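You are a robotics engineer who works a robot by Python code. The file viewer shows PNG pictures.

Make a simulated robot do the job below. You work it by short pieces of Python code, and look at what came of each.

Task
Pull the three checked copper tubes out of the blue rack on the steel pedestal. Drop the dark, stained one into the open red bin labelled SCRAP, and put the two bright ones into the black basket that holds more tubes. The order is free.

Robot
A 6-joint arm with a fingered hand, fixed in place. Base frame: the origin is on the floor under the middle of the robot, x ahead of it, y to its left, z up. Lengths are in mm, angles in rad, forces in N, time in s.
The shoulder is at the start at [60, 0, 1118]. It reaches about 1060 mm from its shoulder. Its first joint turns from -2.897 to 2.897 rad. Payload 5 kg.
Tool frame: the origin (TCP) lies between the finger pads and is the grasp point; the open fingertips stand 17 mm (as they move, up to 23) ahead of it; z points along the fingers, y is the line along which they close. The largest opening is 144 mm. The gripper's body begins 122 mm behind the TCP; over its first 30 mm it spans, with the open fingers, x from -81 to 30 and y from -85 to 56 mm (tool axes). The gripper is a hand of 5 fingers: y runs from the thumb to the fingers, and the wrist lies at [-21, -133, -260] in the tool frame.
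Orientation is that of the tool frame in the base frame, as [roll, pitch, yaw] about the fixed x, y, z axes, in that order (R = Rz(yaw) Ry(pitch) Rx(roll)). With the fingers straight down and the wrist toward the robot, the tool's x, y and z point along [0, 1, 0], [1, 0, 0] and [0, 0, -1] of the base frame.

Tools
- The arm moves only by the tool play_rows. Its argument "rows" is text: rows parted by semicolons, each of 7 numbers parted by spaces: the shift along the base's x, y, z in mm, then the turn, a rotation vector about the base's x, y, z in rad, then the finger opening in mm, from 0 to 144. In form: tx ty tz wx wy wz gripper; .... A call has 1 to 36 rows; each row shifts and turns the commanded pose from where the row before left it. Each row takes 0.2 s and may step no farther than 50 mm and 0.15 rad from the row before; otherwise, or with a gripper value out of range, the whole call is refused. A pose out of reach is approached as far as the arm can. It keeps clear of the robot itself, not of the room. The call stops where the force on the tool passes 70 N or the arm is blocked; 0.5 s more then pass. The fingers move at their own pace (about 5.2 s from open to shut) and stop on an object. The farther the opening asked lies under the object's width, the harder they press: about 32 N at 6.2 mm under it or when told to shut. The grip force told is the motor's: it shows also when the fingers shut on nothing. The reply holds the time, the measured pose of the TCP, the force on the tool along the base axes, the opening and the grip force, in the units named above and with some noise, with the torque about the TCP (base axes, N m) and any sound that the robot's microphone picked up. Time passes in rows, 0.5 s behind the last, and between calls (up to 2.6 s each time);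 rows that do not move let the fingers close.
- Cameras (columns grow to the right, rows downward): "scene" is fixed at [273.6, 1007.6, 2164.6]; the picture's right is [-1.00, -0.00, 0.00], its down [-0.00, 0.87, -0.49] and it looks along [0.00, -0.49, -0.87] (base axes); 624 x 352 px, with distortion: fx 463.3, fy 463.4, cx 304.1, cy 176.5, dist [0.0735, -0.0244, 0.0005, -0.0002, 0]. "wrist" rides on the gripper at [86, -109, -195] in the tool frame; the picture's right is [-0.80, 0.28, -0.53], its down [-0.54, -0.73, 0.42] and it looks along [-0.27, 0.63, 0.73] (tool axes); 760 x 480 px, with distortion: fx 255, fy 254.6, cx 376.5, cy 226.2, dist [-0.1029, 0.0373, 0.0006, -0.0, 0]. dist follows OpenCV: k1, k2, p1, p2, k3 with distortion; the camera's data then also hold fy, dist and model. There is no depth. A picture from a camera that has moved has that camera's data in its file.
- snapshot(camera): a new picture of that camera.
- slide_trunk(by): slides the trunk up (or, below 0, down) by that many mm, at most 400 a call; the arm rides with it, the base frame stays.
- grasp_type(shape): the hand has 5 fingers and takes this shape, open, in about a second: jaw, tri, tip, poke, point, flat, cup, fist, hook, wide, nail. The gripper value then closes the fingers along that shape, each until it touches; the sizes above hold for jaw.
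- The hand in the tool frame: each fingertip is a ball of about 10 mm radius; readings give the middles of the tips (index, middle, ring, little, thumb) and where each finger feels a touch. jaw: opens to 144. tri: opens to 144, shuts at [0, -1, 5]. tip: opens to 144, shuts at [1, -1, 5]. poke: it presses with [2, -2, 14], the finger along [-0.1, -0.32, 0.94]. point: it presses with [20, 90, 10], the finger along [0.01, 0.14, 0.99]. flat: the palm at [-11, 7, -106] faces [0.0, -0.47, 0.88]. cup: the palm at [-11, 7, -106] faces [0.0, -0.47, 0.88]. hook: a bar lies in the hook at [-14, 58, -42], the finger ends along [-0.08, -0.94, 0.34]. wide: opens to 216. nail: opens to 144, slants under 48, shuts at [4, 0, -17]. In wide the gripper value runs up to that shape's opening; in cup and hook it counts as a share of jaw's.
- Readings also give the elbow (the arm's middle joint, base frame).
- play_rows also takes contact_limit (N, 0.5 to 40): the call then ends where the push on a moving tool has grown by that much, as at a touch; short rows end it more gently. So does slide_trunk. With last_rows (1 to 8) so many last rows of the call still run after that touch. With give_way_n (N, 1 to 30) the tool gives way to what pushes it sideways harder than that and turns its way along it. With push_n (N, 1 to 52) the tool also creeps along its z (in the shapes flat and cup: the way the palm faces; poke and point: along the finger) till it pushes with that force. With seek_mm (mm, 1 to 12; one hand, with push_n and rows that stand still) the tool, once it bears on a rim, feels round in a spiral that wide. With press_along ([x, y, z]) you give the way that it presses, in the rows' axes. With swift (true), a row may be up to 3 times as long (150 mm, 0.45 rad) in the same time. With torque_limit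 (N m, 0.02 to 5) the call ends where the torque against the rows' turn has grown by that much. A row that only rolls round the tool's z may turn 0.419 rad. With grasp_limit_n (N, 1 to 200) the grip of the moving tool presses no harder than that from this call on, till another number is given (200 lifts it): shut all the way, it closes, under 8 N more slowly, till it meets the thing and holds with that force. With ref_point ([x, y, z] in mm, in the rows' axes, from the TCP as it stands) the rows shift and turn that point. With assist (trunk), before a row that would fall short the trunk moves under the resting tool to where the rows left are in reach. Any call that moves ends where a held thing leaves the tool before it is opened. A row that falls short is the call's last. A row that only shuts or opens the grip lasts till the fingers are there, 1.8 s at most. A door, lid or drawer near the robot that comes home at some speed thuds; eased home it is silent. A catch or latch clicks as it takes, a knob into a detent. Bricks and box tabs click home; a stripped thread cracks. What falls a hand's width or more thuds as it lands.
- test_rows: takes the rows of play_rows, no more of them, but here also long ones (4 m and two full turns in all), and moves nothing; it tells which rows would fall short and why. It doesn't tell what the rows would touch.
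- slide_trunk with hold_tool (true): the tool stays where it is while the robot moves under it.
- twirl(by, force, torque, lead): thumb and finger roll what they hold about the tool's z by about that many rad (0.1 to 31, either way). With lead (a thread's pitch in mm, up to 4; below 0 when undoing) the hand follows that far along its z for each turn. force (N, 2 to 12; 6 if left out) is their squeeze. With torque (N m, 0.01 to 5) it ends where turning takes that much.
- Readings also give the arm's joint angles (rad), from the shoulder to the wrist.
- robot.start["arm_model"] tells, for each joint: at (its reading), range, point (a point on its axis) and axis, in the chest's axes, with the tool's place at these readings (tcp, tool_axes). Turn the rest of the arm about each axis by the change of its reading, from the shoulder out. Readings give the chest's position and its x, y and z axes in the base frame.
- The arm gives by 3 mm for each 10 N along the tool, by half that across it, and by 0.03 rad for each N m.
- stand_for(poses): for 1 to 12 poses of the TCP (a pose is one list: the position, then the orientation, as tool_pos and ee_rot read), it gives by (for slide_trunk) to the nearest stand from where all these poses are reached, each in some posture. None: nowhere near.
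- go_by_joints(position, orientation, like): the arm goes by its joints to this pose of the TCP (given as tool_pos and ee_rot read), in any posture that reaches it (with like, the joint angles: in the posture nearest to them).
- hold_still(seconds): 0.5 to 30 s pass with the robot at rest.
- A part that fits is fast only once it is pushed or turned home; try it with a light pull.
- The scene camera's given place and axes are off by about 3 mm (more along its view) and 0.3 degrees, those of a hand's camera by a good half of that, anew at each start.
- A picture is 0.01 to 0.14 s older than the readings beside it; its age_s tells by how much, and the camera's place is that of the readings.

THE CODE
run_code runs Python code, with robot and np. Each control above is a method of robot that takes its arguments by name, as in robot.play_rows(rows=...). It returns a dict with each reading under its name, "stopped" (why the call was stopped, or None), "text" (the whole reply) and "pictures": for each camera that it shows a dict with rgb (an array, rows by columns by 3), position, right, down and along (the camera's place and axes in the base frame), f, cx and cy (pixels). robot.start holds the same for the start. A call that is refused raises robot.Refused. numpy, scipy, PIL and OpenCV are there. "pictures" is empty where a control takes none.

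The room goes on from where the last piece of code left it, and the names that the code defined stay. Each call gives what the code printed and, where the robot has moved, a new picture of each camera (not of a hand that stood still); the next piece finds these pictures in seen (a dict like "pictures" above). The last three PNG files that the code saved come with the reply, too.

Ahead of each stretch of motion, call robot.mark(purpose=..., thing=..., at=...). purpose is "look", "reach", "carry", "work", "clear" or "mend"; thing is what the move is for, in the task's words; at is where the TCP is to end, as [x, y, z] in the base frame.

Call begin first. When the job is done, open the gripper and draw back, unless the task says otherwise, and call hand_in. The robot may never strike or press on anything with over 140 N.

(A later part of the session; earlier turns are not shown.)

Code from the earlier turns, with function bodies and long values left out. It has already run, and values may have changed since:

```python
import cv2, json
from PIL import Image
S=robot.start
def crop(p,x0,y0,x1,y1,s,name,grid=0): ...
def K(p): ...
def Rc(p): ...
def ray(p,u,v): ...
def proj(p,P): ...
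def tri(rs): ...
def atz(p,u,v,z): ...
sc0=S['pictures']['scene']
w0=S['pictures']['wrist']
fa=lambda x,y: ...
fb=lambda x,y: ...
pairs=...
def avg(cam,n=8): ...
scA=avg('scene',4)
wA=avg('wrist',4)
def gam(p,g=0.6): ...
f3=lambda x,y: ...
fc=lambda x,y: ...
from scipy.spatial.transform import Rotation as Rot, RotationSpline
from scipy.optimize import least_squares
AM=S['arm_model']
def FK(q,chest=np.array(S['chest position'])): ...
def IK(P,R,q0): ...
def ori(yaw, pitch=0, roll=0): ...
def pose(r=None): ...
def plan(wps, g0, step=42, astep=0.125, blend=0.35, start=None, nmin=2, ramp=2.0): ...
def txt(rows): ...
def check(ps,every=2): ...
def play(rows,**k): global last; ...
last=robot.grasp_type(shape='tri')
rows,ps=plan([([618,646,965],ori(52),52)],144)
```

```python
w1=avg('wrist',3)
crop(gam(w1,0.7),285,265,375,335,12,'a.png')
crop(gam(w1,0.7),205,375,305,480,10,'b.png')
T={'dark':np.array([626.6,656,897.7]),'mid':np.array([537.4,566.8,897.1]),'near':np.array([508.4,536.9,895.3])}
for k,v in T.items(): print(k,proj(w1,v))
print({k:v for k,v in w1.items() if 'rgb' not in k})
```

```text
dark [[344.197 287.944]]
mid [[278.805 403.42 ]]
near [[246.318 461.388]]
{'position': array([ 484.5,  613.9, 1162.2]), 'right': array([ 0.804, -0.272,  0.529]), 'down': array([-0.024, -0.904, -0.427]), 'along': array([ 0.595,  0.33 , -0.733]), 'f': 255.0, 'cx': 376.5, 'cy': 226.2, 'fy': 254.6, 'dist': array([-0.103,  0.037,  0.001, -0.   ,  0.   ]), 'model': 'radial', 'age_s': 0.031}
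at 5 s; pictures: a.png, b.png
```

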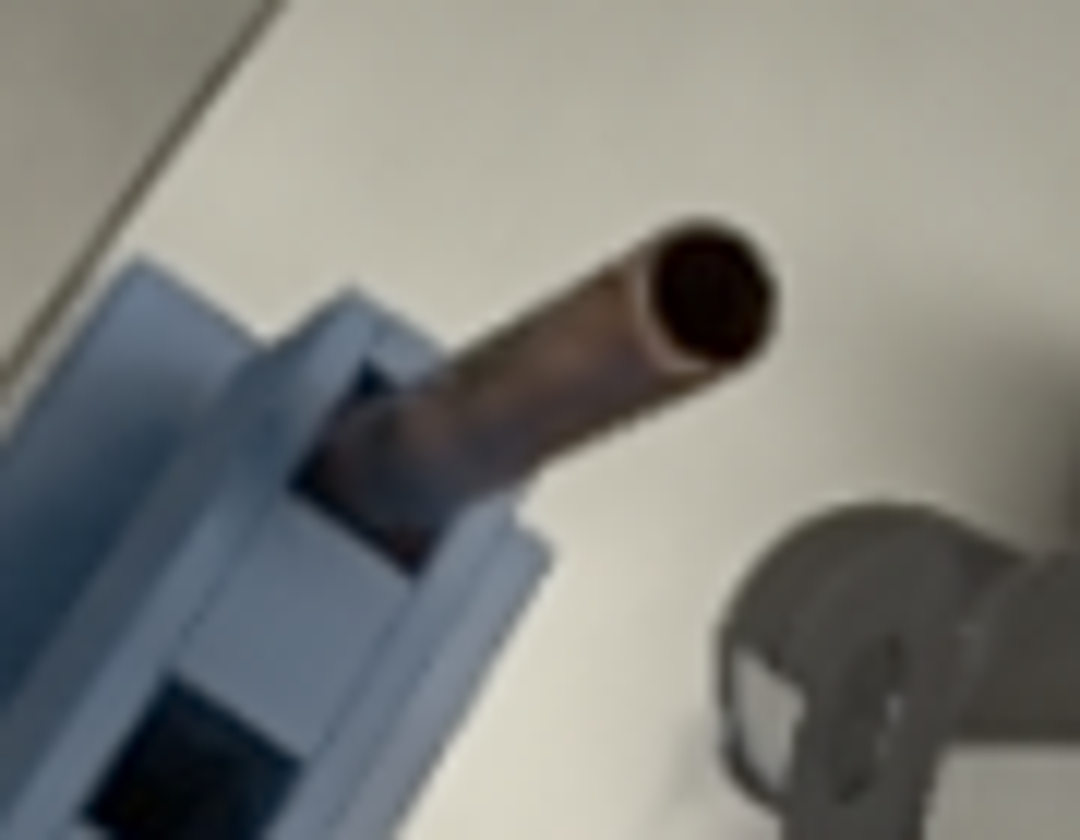

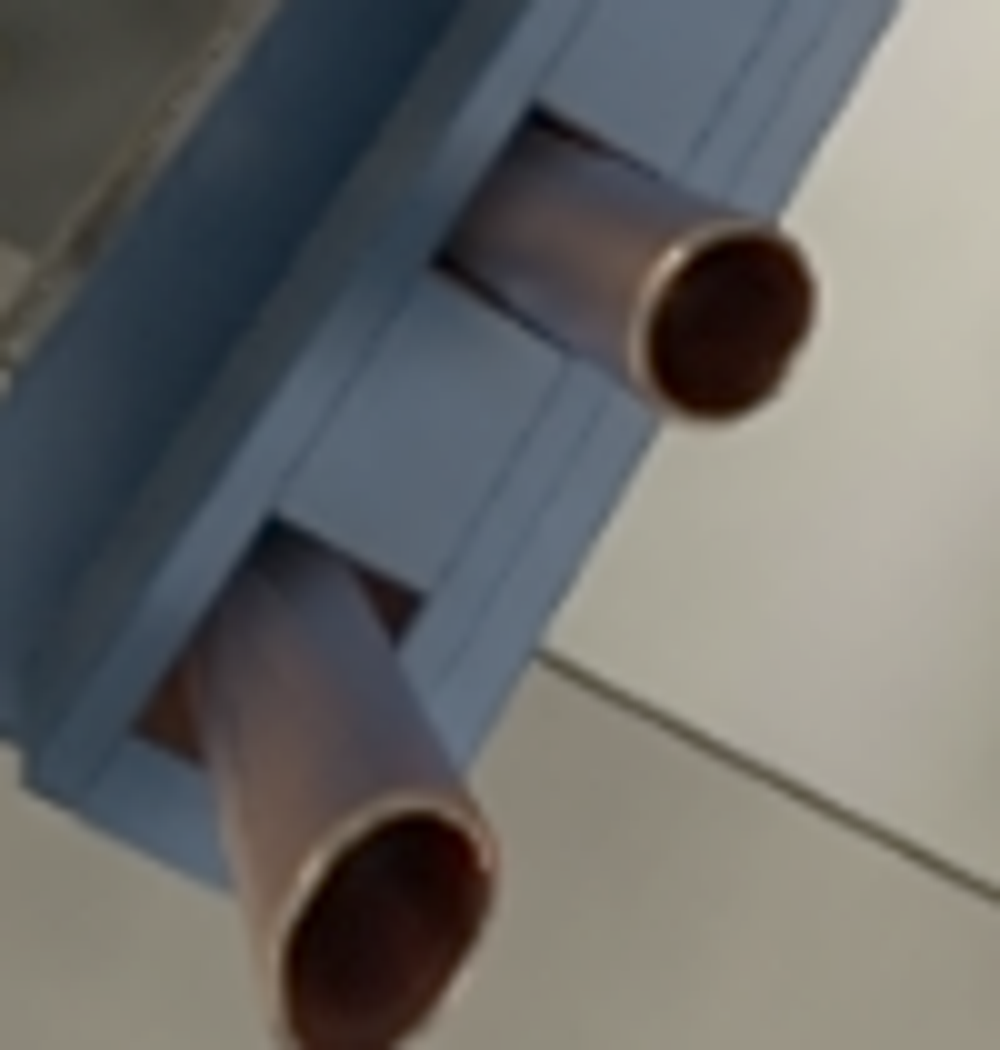

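```python
def fx(x0,y0,s): return lambda x,y:(x0+(x+.5)/s-.5,y0+(y+.5)/s-.5)
obs={'dark':fx(285,265,12)(706,295),'mid':fx(205,375,10)(724,323),'near':fx(205,375,10)(385,932)}
for k in obs:
    a,b=pairs[k]
    print(k,tri([ray(sc0,*fa(*a)),ray(w0,*fb(*b)),ray(w1,*obs[k])]),tri([ray(w0,*fb(*b)),ray(w1,*obs[k])]),[atz(w1,*obs[k],z).round(1) for z in (890,895)])
# hole corners
g=fx(285,265,12);h=fx(205,375,10)
for z in (803,807):
    print(z,[atz(w1,*p,z).round(1)[:2] for p in (g(368,355),g(288,487),g(415,578),h(535,97),h(430,262),h(275,513),h(428,595),h(130,732))])
# diameter
print(np.linalg.norm(atz(w1,*h(628,335),895)-atz(w1,*h(820,300),895)),np.linalg.norm(atz(w1,*h(745,222),895)-atz(w1,*h(705,424),895)))
im=np.hstack([np.array(Image.fromarray(wA['rgb'][172:268,185:225]).resize((320,768),Image.BICUBIC)),np.array(Image.fromarray(w1['rgb'][270:480,215:365]).resize((549,768),Image.BICUBIC)),np.array(Image.fromarray(scA['rgb'][238:318,165:245]).resize((768,768),Image.BICUBIC))])
Image.fromarray(np.clip(im*1.6,0,255).astype(np.uint8)).save('a.png')
```

```text
dark (array([626.486, 655.677, 896.887]), [1.2, 1.0, 1.0]) (array([622.408, 653.974, 903.29 ]), [0.2, 0.2]) [array([629.3, 656. , 890. ]), array([626.6, 655.2, 895. ])]
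mid (array([536.367, 566.188, 898.465]), [2.2, 1.1, 1.6]) (array([534.35 , 565.747, 901.639]), [0.3, 0.3]) [array([536.8, 563.5, 890. ]), array([535.9, 564.4, 895. ])]
near (array([506.986, 536.381, 898.267]), [2.5, 1.0, 1.9]) (array([505.312, 535.86 , 900.725]), [0.2, 0.2]) [array([506.3, 532.6, 890. ]), array([505.9, 534. , 895. ])]
803 [array([628.7, 669.8]), array([615.7, 656.2]), array([628.8, 642.6]), array([536.8, 577.8]), array([523.8, 564.8]), array([506.5, 546.9]), array([520. , 533.4]), array([492.6, 533.6])]
807 [array([627.1, 669.2]), array([614.2, 655.7]), array([627.2, 642.3]), array([536.2, 578.2]), array([523.4, 565.3]), array([506.2, 547.6]), array([519.6, 534.3]), array([492.5, 534.4])]
16.2634594526337 15.114509993956194
at 5 s; pictures: a.png
```

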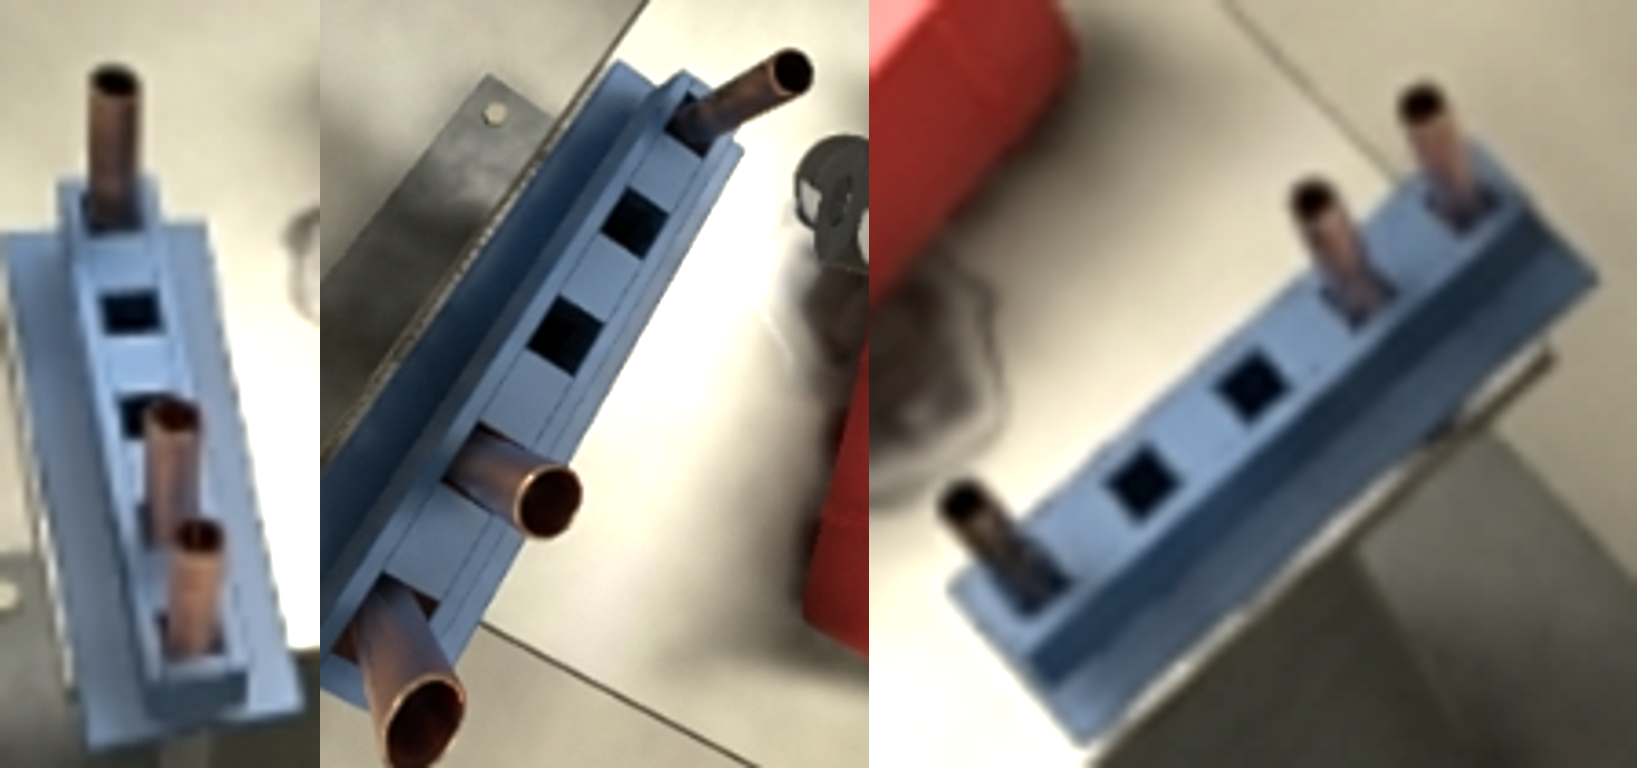

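```python
T={'dark':np.array([625.5,655.2,898]),'mid':np.array([535.8,565.7,898]),'near':np.array([506.2,535.6,898])}
def gp(t,R,z=877):
    p=T[t]-1.8*R[:,1]+0.4*R[:,0];p[2]=z;return p
R=ori(52);P=gp('dark',R)
robot.mark(purpose='reach',thing='dark, stained copper tube',at=P.round().tolist())
rows,ps=plan([(P+[0,0,52],R,44),(P,R,38)],52,step=25)
r2=play(rows)
w2=avg('wrist',3)
def mark_img(p,pts,x0,y0,x1,y1,s,name,g=0.7):
    im=np.array(Image.fromarray(gam(p,g)['rgb'][y0:y1,x0:x1]).resize(((x1-x0)*s,(y1-y0)*s),Image.BICUBIC))
    if len(pts):
        for u,v in proj(p,pts):
            if abs(u)<5000 and abs(v)<5000: cv2.circle(im,(int((u-x0+.5)*s),int((v-y0+.5)*s)),4,(0,255,0),-1)
    Image.fromarray(im).save(name)
def tips():
    P,R=pose();return np.array(last['fingertips'])@R.T+P
mark_img(w2,np.vstack([tips()[[0,1,4]],T['dark'],pose()[0]]),300,210,440,320,8,'a.png')
```

```text
t: 7.1
tool_pos: [623.9, 653.5, 878.0]
ee_rot: [3.141, 0.004, 2.482]
force: [-0.6, 0.9, -0.1]
moment: [0.02, 0.01, -0.01]
finger_gap: 37.7
finger_force: 0.0
shape: tri
fingertips: [[11.6, 28.9, 6.0], [-12.3, 29.3, 5.2], [-34.3, -9.4, -78.7], [-50.9, -12.5, -88.0], [0.2, -30.3, 4.0]]
joint angles: [-0.82, 1.082, 0.0, 0.85, -0.068, 0.654, -0.328]
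elbow: [283.9, 241.3, 1246.9]
joints allow a turn about the tool's z of: [0.873, -0.524]
trunk travel left (down, up): [-527.0, 63.0]
chest position: [2.7, 2.2, 1117.6]
chest axes: [[1.0, 0.0, -0.0012], [0.0, 1.0, -0.0022], [0.0012, 0.0022, 1.0]]
at 7 s; pictures: scene, wrist, a.png
```

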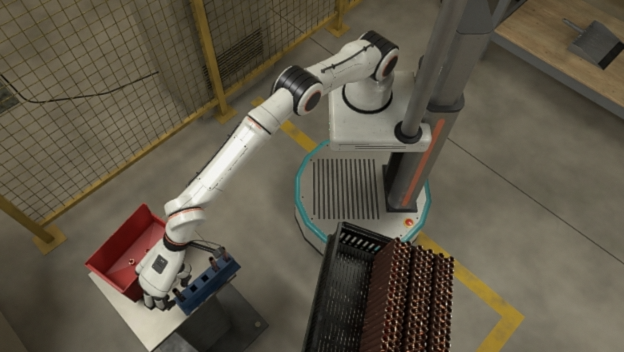

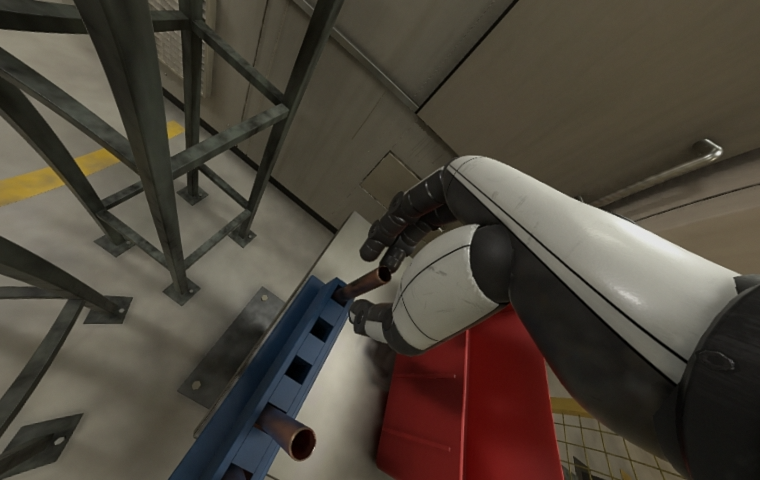

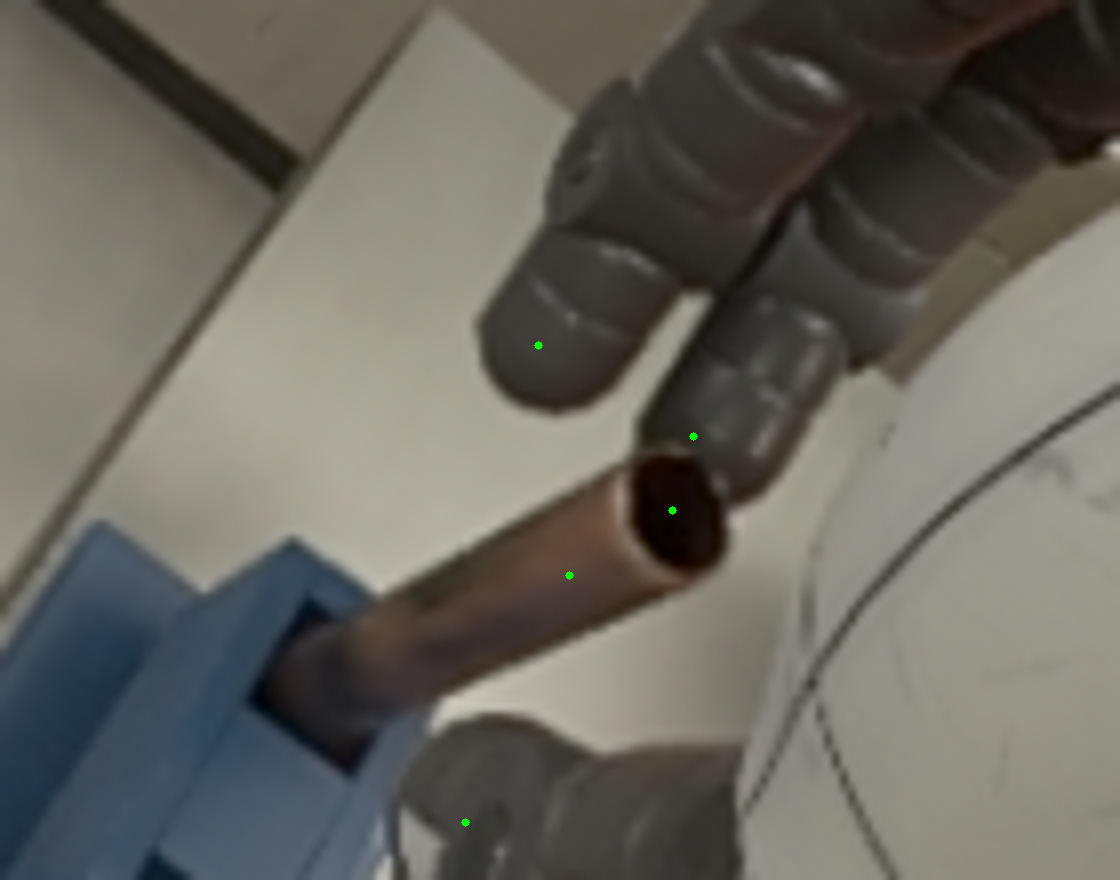

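```python
o2=fx(300,210,8)(672,514)
print(tri([ray(w1,*obs['dark']),ray(w2,*o2)]))
r3=play([[0,0,0,0,0,0,0]],grasp_limit_n=14)
w3=avg('wrist',2)
mark_img(w3,np.vstack([tips()[[0,1,4]],T['dark'],pose()[0]]),300,210,440,320,8,'a.png')
```

```text
(array([624.3  , 654.557, 899.367]), [0.0, 0.0])
t: 9.2
tool_pos: [623.8, 653.6, 877.8]
ee_rot: [3.141, 0.004, 2.482]
force: [-0.6, 1.3, -0.2]
mean force: [-0.09, 0.01, 0.03]
moment: [0.02, -0.01, 0.0]
finger_gap: 6.3
finger_force: 13.9
shape: tri
fingertips: [[13.0, 10.4, 5.9], [-13.2, 10.5, 5.1], [-35.0, -10.0, -87.0], [-50.9, -10.6, -94.3], [-0.2, -15.2, 3.3]]
touch: [[5.8, 4.2, 5.8], [-7.2, 4.7, 5.3], -, -, [-0.3, -6.4, 3.5]]
joint angles: [-0.82, 1.082, 0.0, 0.852, -0.068, 0.653, -0.326]
elbow: [286.6, 242.7, 1248.0]
joints allow a turn about the tool's z of: [0.873, -0.524]
trunk travel left (down, up): [-527.0, 63.0]
chest position: [2.7, 2.3, 1117.6]
chest axes: [[1.0, 0.0, -0.0013], [0.0, 1.0, -0.0023], [0.0013, 0.0023, 1.0]]
at 9 s; pictures: scene, wrist, a.png
```

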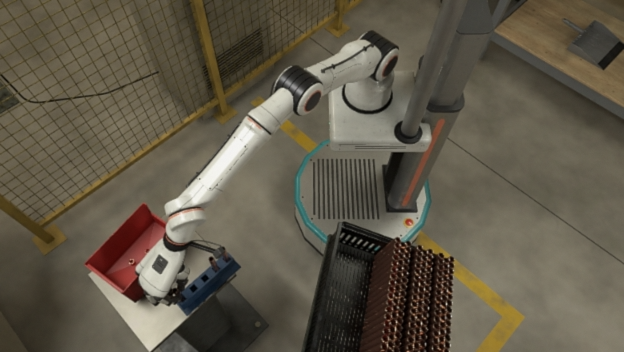

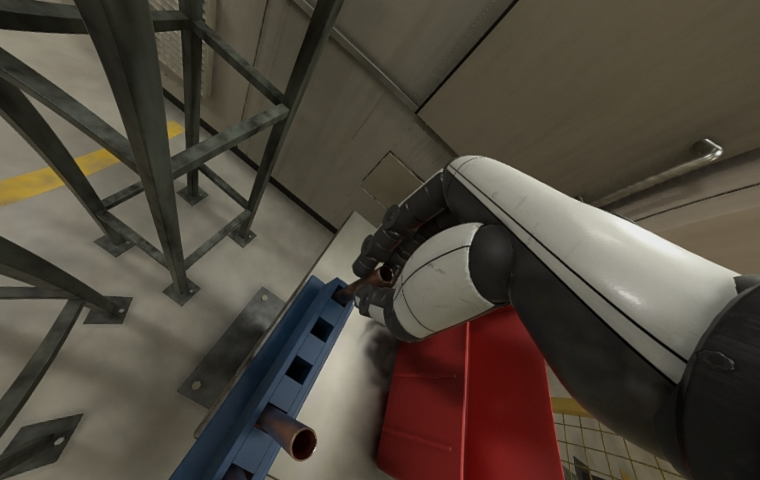

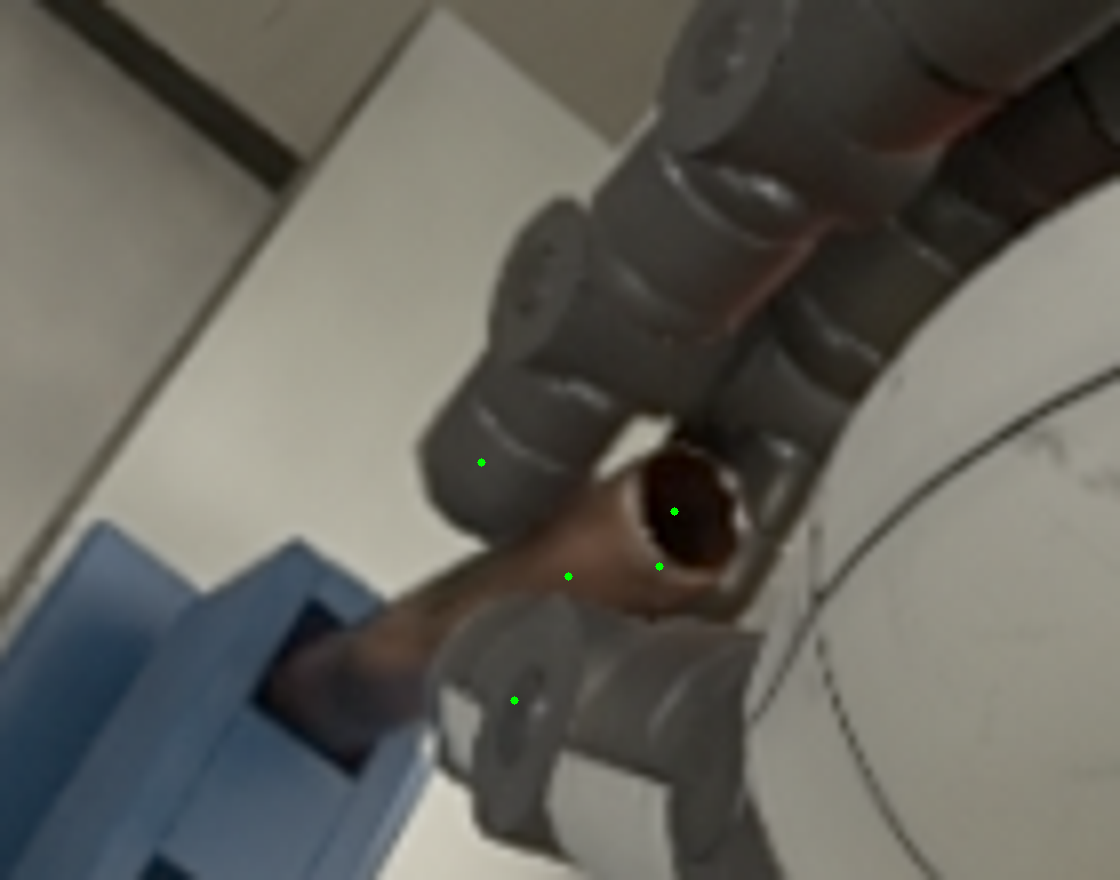

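```python
P,R=pose()
robot.mark(purpose='work',thing='dark, stained copper tube (pull it out of the blue rack)',at=(P+[0,0,160]).round().tolist())
rows=[[0,0,d,0,0,0,0] for d in (5,10,14,18,24,32,32,25)]
print(robot.test_rows(rows=txt(rows))['text'])
r4=play(rows)
w4=avg('wrist',3);s4=avg('scene',3)
P,R=pose()
ax=[P+R@np.array([0,1.5,z]) for z in (-21,0,50,100,110,120)]
mark_img(w4,ax,300,230,420,330,8,'a.png')
mark_img(s4,ax,90,240,210,340,8,'b.png')
```

```text
every row is in reach
fingertips at the last pose, as now bent (base frame): [[620.0, 668.0, 1031.0], [640.0, 652.0, 1032.0], [645.0, 623.0, 1124.0], [658.0, 613.0, 1132.0], [615.0, 641.0, 1034.0]]
t: 11.7
tool_pos: [624.9, 653.2, 1038.3]
ee_rot: [3.141, 0.004, 2.482]
force: [-0.3, 0.6, -0.6]
moment: [0.0, 0.01, 0.03]
finger_gap: 4.2
finger_force: 13.6
shape: tri
fingertips: [[13.0, 10.4, 5.9], [-13.2, 10.5, 5.1], [-35.5, -6.6, -93.4], [-52.3, -8.1, -100.0], [0.5, -14.6, 3.0]]
touch: [[6.7, 5.2, 6.1], [-7.0, 5.5, 5.0], -, -, [-0.2, -7.2, 4.4]]
joint angles: [-0.819, 0.988, 0.0, 0.63, -0.204, 1.028, -0.396]
elbow: [275.2, 229.2, 1278.2]
joints allow a turn about the tool's z of: [0.698, -0.175]
trunk travel left (down, up): [-527.0, 63.0]
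chest position: [2.7, 2.2, 1117.6]
chest axes: [[1.0, 0.0, -0.0013], [0.0, 1.0, -0.0022], [0.0013, 0.0022, 1.0]]
at 12 s; pictures: scene, wrist, a.png, b.png
```

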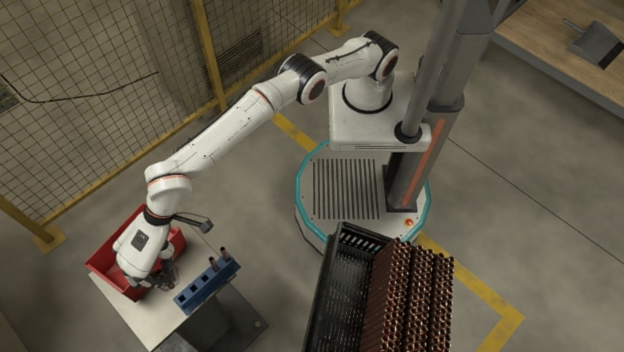

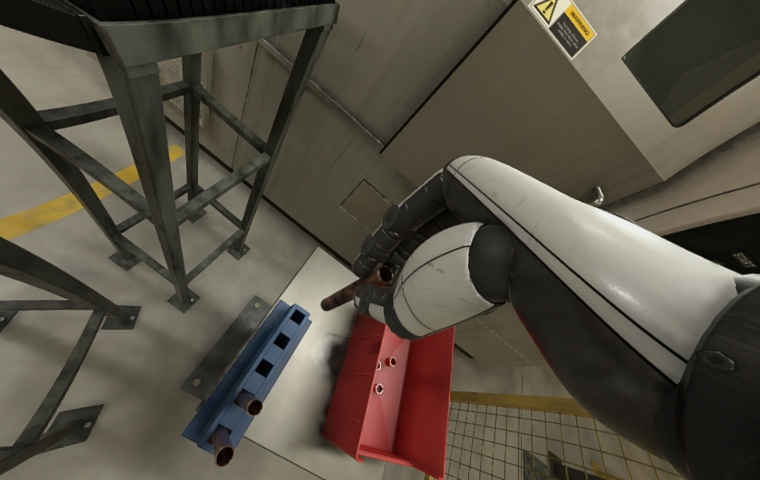

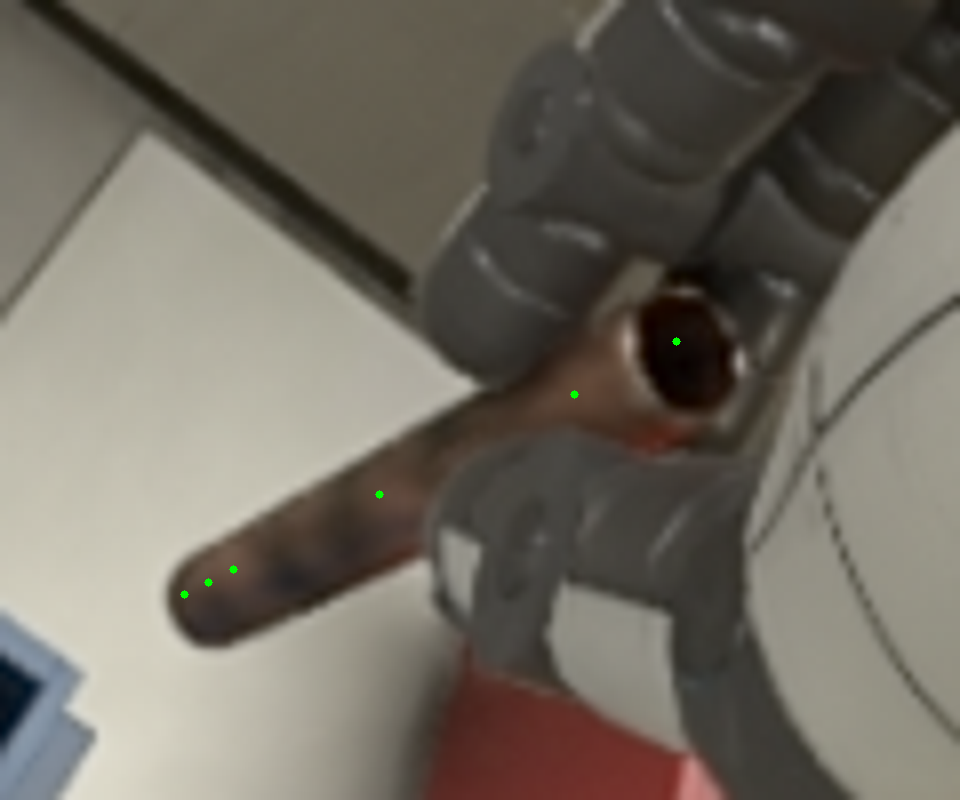

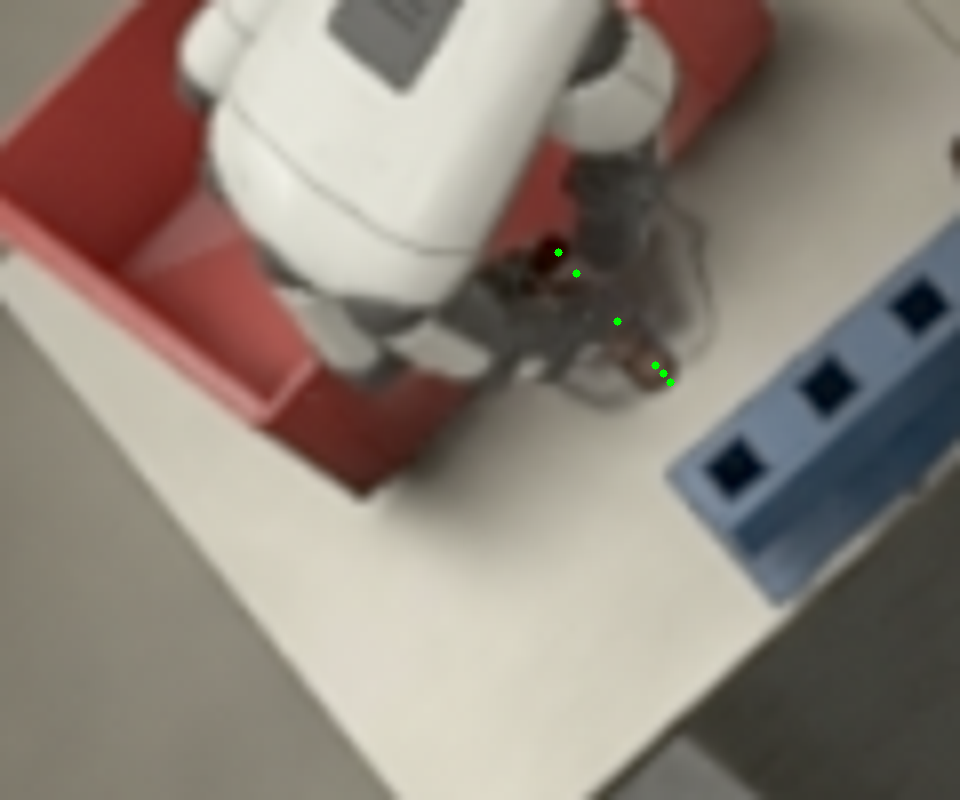

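```python
BIN=np.array([[769.7,656.5,887],[891,575.8,887],[761.4,385.8,887],[642.7,467.3,887]])
rings=[[803,534,781],[762,541,790],[764,498,769]]
mark_img(w4,np.vstack([BIN,rings]),310,310,470,480,6,'a.png')
crop(gam(w4,0.5),0,0,380,160,3,'b.png')
C=BIN.mean(0);lo=(BIN[0]+BIN[1]-BIN[2]-BIN[3]);lo/=np.linalg.norm(lo);sh=np.array([lo[1],-lo[0],0]);print(C,lo,sh)
for yaw,pi,ro in [(56,15,0),(56,20,0),(70,20,-5),(80,20,-9)]:
    R=ori(yaw,pi,ro);B=C+70*lo-40*sh;B[2]=775;P=B-110*R[:,2]
    print(yaw,pi,ro,P,R[:,2],IK(P,R,last['joint angles']))
```

```text
[766.2  521.35 887.  ] [0.56  0.828 0.   ] [ 0.828 -0.56   0.   ]
56 15 0 [756.382 578.139 881.252] [ 0.145  0.215 -0.966] (array([-0.589,  1.129,  0.   ,  0.874,  0.747,  0.466, -1.189]), np.float64(2.9629277816538577e-13))
56 20 0 [751.264 570.551 878.366] [ 0.191  0.284 -0.94 ] (array([-0.574,  1.067,  0.   ,  1.046,  1.263,  0.396, -1.68 ]), np.float64(4.734250434075043e-13))
70 20 -5 [750.969 569.469 877.973] [ 0.194  0.293 -0.936] (array([-0.533,  1.139,  0.   ,  0.908,  1.071,  0.641, -1.83 ]), np.float64(7.159424658815697e-13))
80 20 -9 [749.845 567.499 877.094] [ 0.204  0.311 -0.928] (array([-0.508,  1.204,  0.   ,  0.789,  0.964,  0.817, -1.968]), np.float64(1.1346035364265854e-12))
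at 12 s; pictures: a.png, b.png
```

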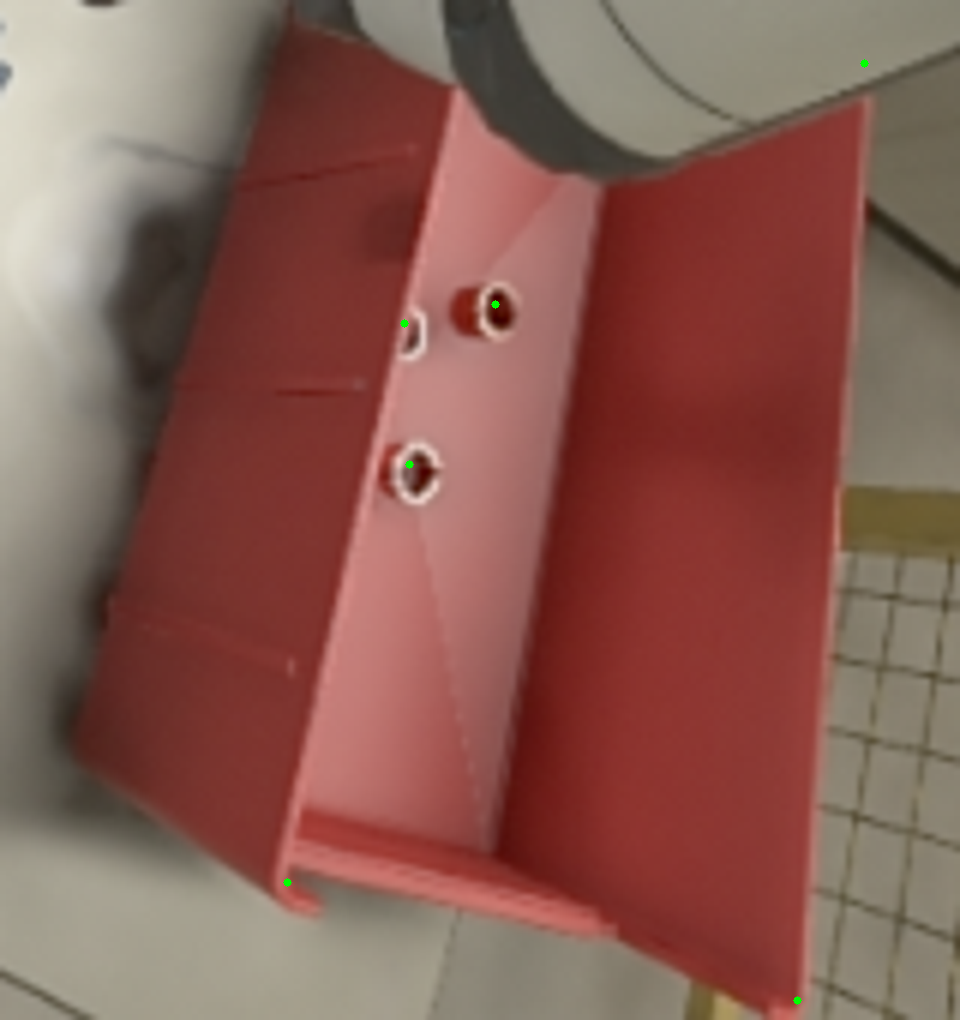

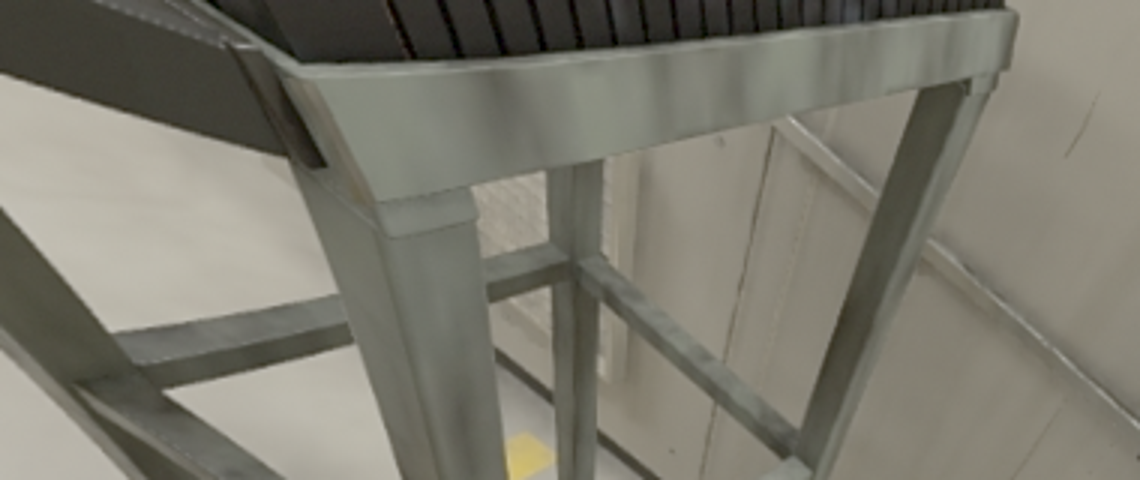

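```python
Rb=ori(62,14,-1.5);B=C+62*lo-37*sh;B[2]=774;Pb=B-110*Rb[:,2]
up=Pb.copy();up[2]=1038
rows,ps=plan([(up,ori(59,8,-1),0),(Pb,Rb,0)],0,step=34,blend=0.3)
check(ps)
ok=True
for P,R,g in ps:
    b=P+112*R[:,2];s_=(b-C)@sh;print('bottom long %.0f short %.0f z %.0f'%((b-C)@lo,s_,b[2]))
    if -90<s_<-55 and b[2]<905: ok=False
print(Pb,(Pb-C)@sh,ok)
t=robot.test_rows(rows=txt(rows))['text'];print(t)
if ok and t.startswith('every'):
    robot.mark(purpose='carry',thing='dark, stained copper tube into the red SCRAP bin',at=Pb.round().tolist())
    r5=play(rows)
    w5=avg('wrist',2);s5=avg('scene',2)
    mark_img(w5,[],230,170,530,480,3,'a.png');mark_img(s5,[],70,190,210,320,7,'b.png')
```

```text
0 [ 625.  653. 1038.] q [-0.82  1.    0.    0.61 -0.21  1.04 -0.39] err 0.0 elb [ 279.  234. 1276.] wr [ 559.  535. 1299.] g 0
2 [ 653.  636. 1038.] q [-0.77  1.    0.    0.62 -0.14  1.   -0.48] err 0.0 elb [ 290.  223. 1276.] wr [ 585.  510. 1294.] g 0
4 [ 708.  601. 1038.] q [-0.67  1.05  0.    0.56  0.01  0.98 -0.69] err 0.0 elb [ 316.  204. 1261.] wr [ 637.  461. 1286.] g 0
6 [ 753.  573. 1011.] q [-0.59  1.1   0.    0.55  0.19  0.91 -0.89] err 0.0 elb [ 338.  186. 1243.] wr [ 680.  416. 1248.] g 0
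8 [755. 571. 946.] q [-0.58  1.1   0.    0.74  0.44  0.71 -1.07] err 0.0 elb [ 340.  182. 1244.] wr [ 680.  404. 1175.] g 0
10 [755. 571. 889.] q [-0.57  1.15  0.    0.81  0.68  0.6  -1.28] err 0.0 elb [ 346.  183. 1229.] wr [ 679.  395. 1111.] g 0
11 [755. 571. 881.] q [-0.57  1.16  0.    0.82  0.72  0.58 -1.31] err 0.0 elb [ 347.  183. 1226.] wr [ 679.  394. 1101.] g 0
bottom long 30 short -190 z 926
bottom long 31 short -182 z 926
bottom long 34 short -158 z 926
bottom long 39 short -125 z 926
bottom long 43 short -92 z 927
bottom long 48 short -60 z 923
bottom long 53 short -39 z 900
bottom long 55 short -36 z 869
bottom long 58 short -36 z 836
bottom long 60 short -37 z 804
bottom long 62 short -37 z 780
bottom long 62 short -37 z 772
[755.343 571.25  880.696] -36.9569395867914 True
every row is in reach
fingertips at the last pose, as now bent (base frame): [[748.0, 586.0, 875.0], [771.0, 574.0, 877.0], [770.0, 529.0, 968.0], [784.0, 519.0, 975.0], [748.0, 558.0, 872.0]]
t: 15.1
tool_pos: [754.3, 570.2, 879.8]
ee_rot: [2.899, 0.027, 2.657]
force: [0.0, -0.3, -0.9]
moment: [0.0, 0.0, -0.03]
finger_gap: 3.9
finger_force: 13.9
shape: tri
fingertips: [[12.3, 7.8, 5.4], [-12.1, 9.6, 4.7], [-35.7, -5.3, -92.8], [-52.3, -8.1, -100.0], [0.5, -14.6, 3.0]]
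touch: [[6.8, 4.3, 5.6], [-7.3, 5.6, 4.6], -, -, [0.0, -7.2, 3.8]]
joint angles: [-0.565, 1.141, 0.0, 0.84, 0.738, 0.579, -1.335]
elbow: [347.1, 183.2, 1232.3]
joints allow a turn about the tool's z of: [0.175, -0.349]
trunk travel left (down, up): [-527.0, 63.0]
chest position: [2.2, 1.6, 1117.3]
chest axes: [[1.0, 0.0, -0.0017], [0.0, 1.0, -0.0019], [0.0017, 0.0019, 1.0]]
at 15 s; pictures: scene, wrist, a.png, b.png
```

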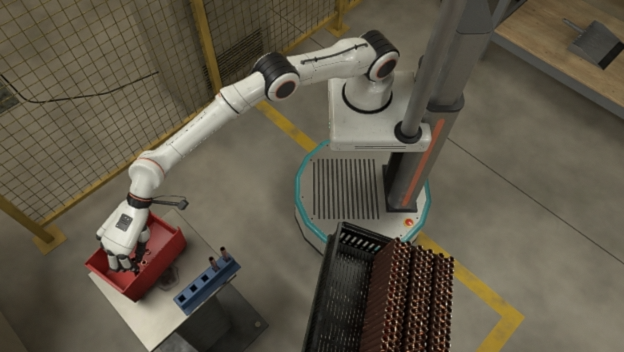

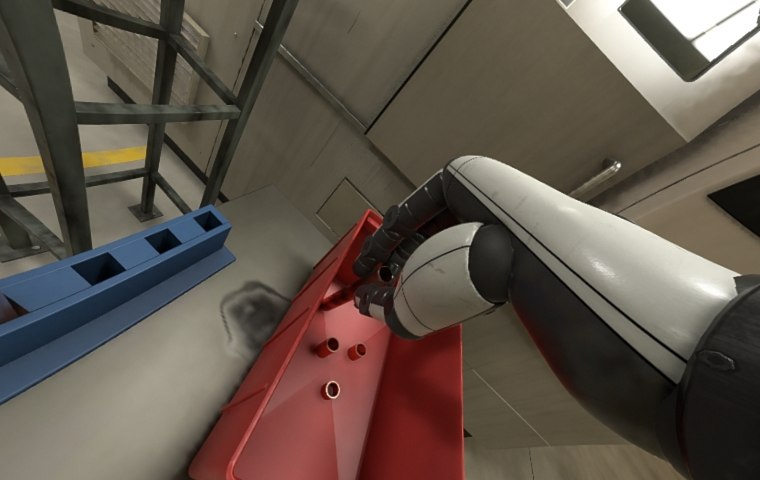

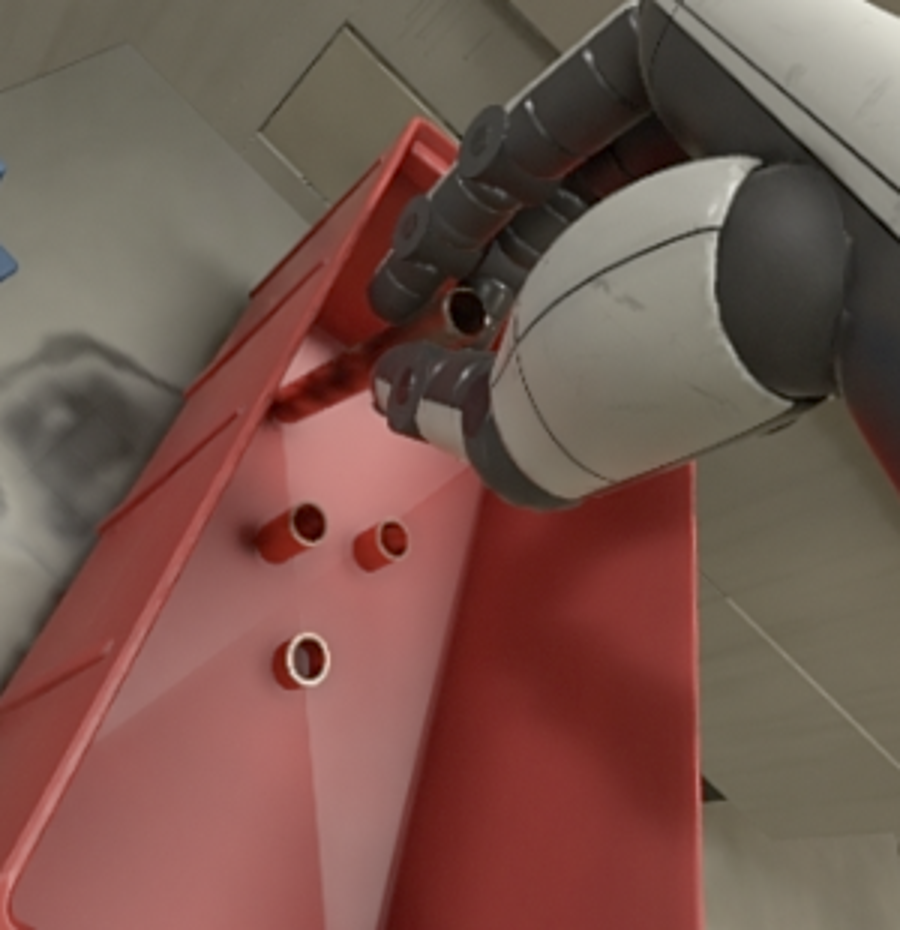

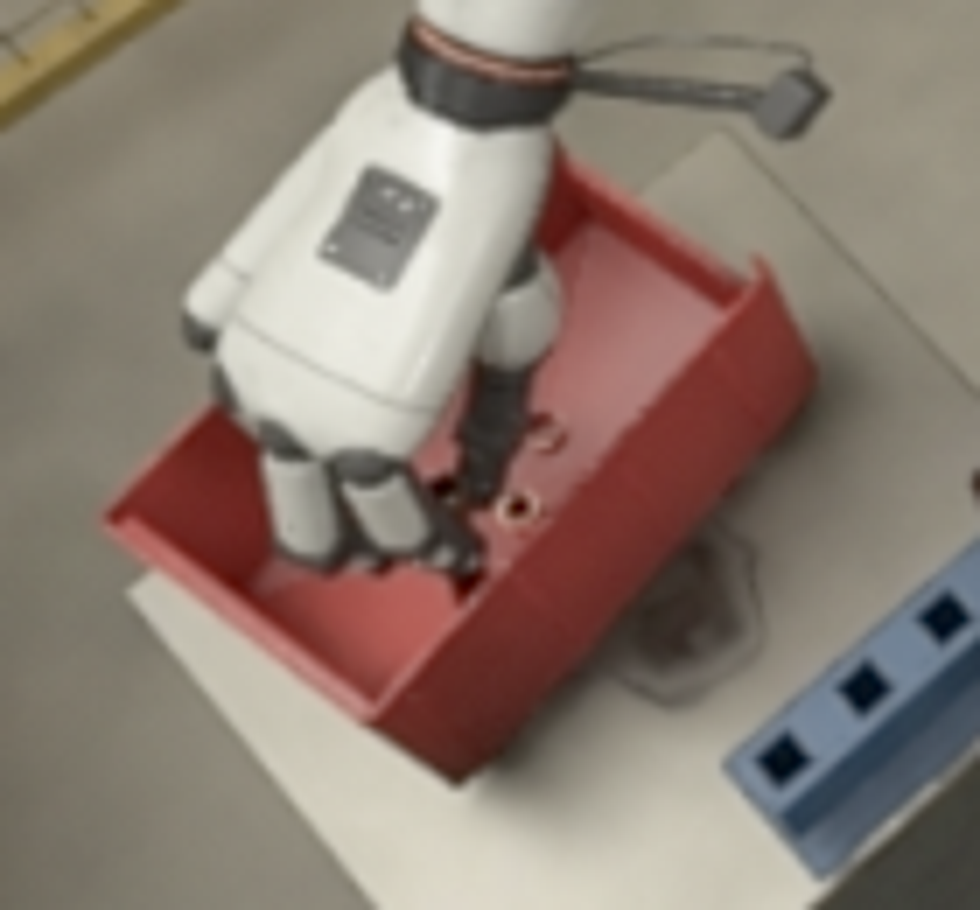

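```python
P,R=pose()
robot.mark(purpose='clear',thing='dark, stained copper tube in the red SCRAP bin',at=(P+[3,-2,75]).round().tolist())
rows=[[0,0,0,0,0,0,16]]+[[a*sh[0],a*sh[1],d,0,0,0,44] for a,d in ((2,10),(2,25),(0,25),(0,15))]
r6=play(rows)
w6=avg('wrist',2);s6=avg('scene',2)
mark_img(w6,[],230,170,530,480,3,'a.png');mark_img(s6,[],70,190,210,320,7,'b.png')
```

```text
t: 17.4
tool_pos: [757.5, 567.7, 953.2]
ee_rot: [2.899, 0.027, 2.657]
force: [0.0, 0.2, -1.2]
moment: [-0.02, 0.01, -0.03]
finger_gap: 43.1
finger_force: 0.0
shape: tri
fingertips: [[12.4, 31.8, 6.0], [-11.9, 32.0, 5.7], [-35.3, -10.3, -79.1], [-51.2, -11.2, -88.3], [-0.5, -32.6, 4.3]]
joint angles: [-0.562, 1.056, 0.0, 0.808, 0.571, 0.677, -1.197]
elbow: [336.8, 173.0, 1257.2]
joints allow a turn about the tool's z of: [0.175, -0.175]
trunk travel left (down, up): [-527.0, 63.0]
chest position: [2.2, 1.6, 1117.3]
chest axes: [[1.0, 0.0, -0.0017], [0.0, 1.0, -0.0019], [0.0017, 0.0019, 1.0]]
at 17 s; pictures: scene, wrist, a.png, b.png
```

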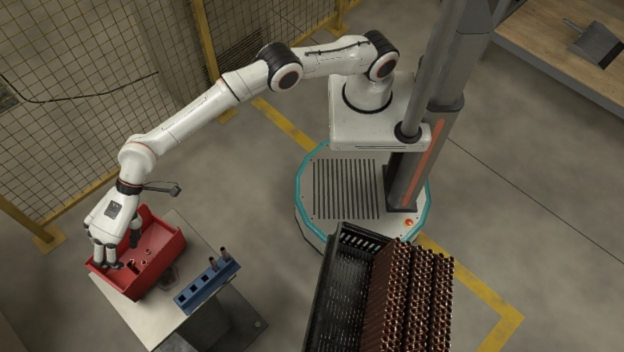

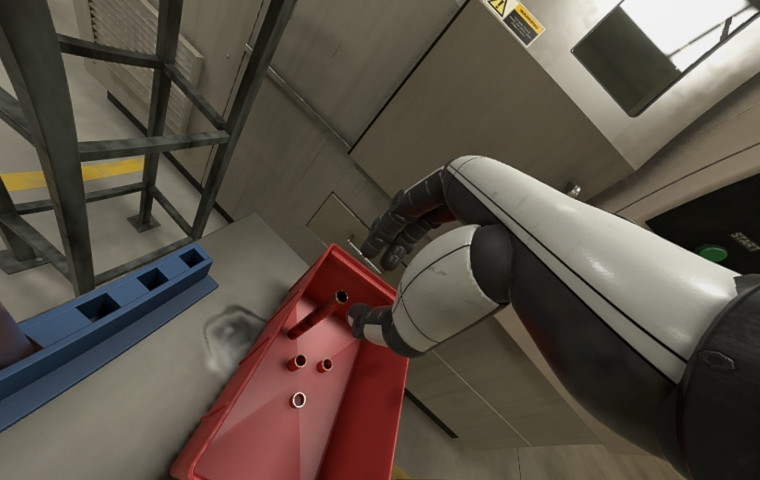

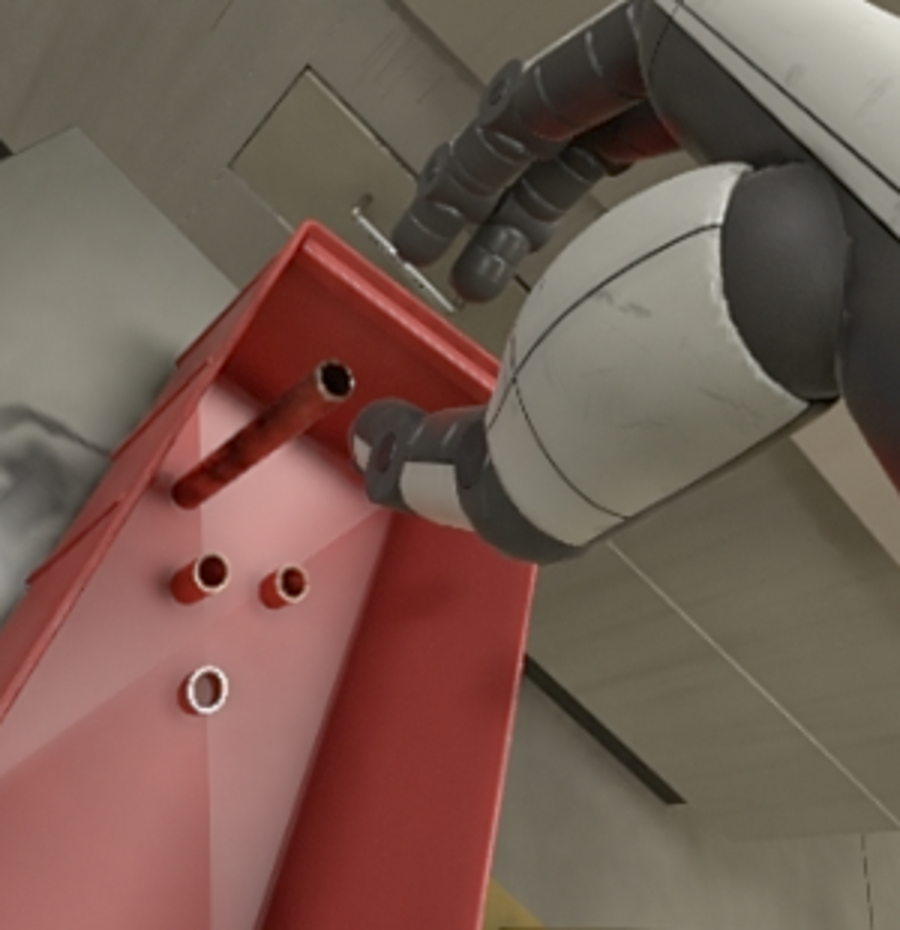

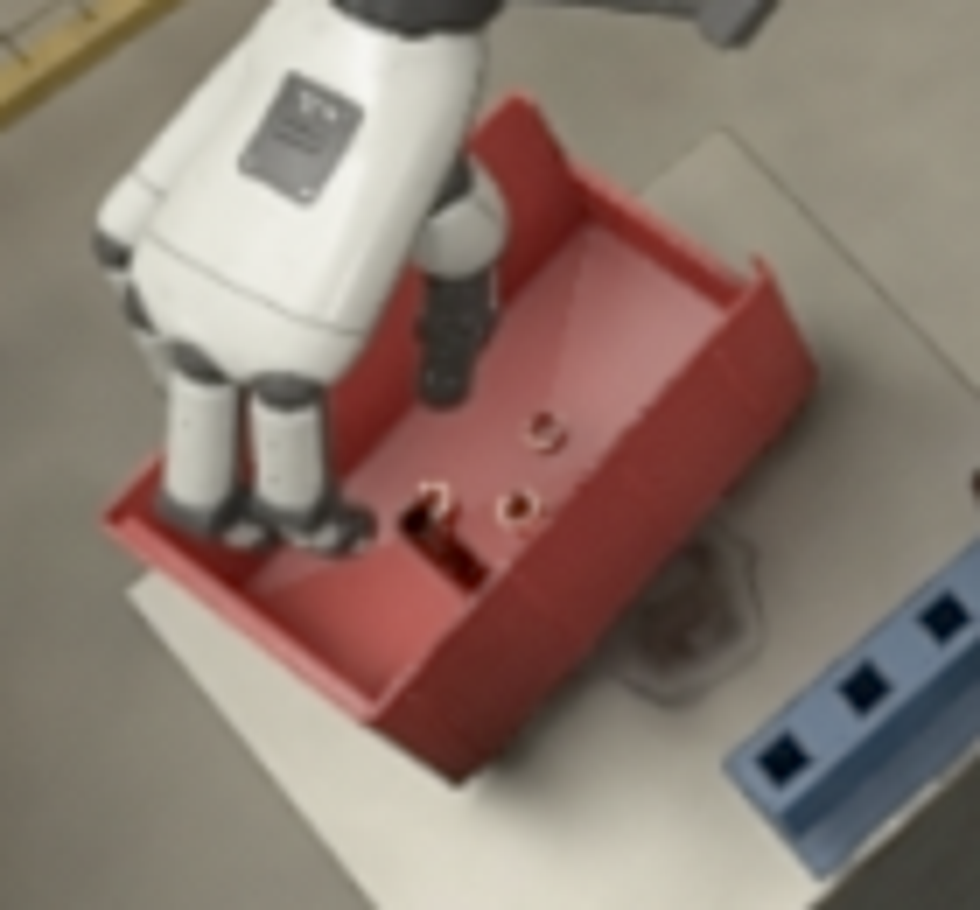

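```python
g=fx(230,170,3);h=fx(70,190,7)
top=tri([ray(w6,*g(336,381)),ray(s6,*h(420,520))]);print(top)
print([atz(w6,*g(187,494),z) for z in (760,765)], atz(s6,*h(472,577),762))
w7=avg('wrist',2);print(np.abs(w7['rgbf']-w6['rgbf'])[280:345,280:350].max())
mark_img(w7,[[top[0][0],top[0][1],z] for z in (762,800,850,top[0][2])],260,260,380,380,8,'a.png')
```

```text
(array([763.989, 580.172, 894.312]), [0.2, 0.2])
[array([763.657, 580.682, 760.   ]), array([761.43 , 579.219, 765.   ])] [787.825 561.604 762.   ]
14.5
at 17 s; pictures: a.png
```

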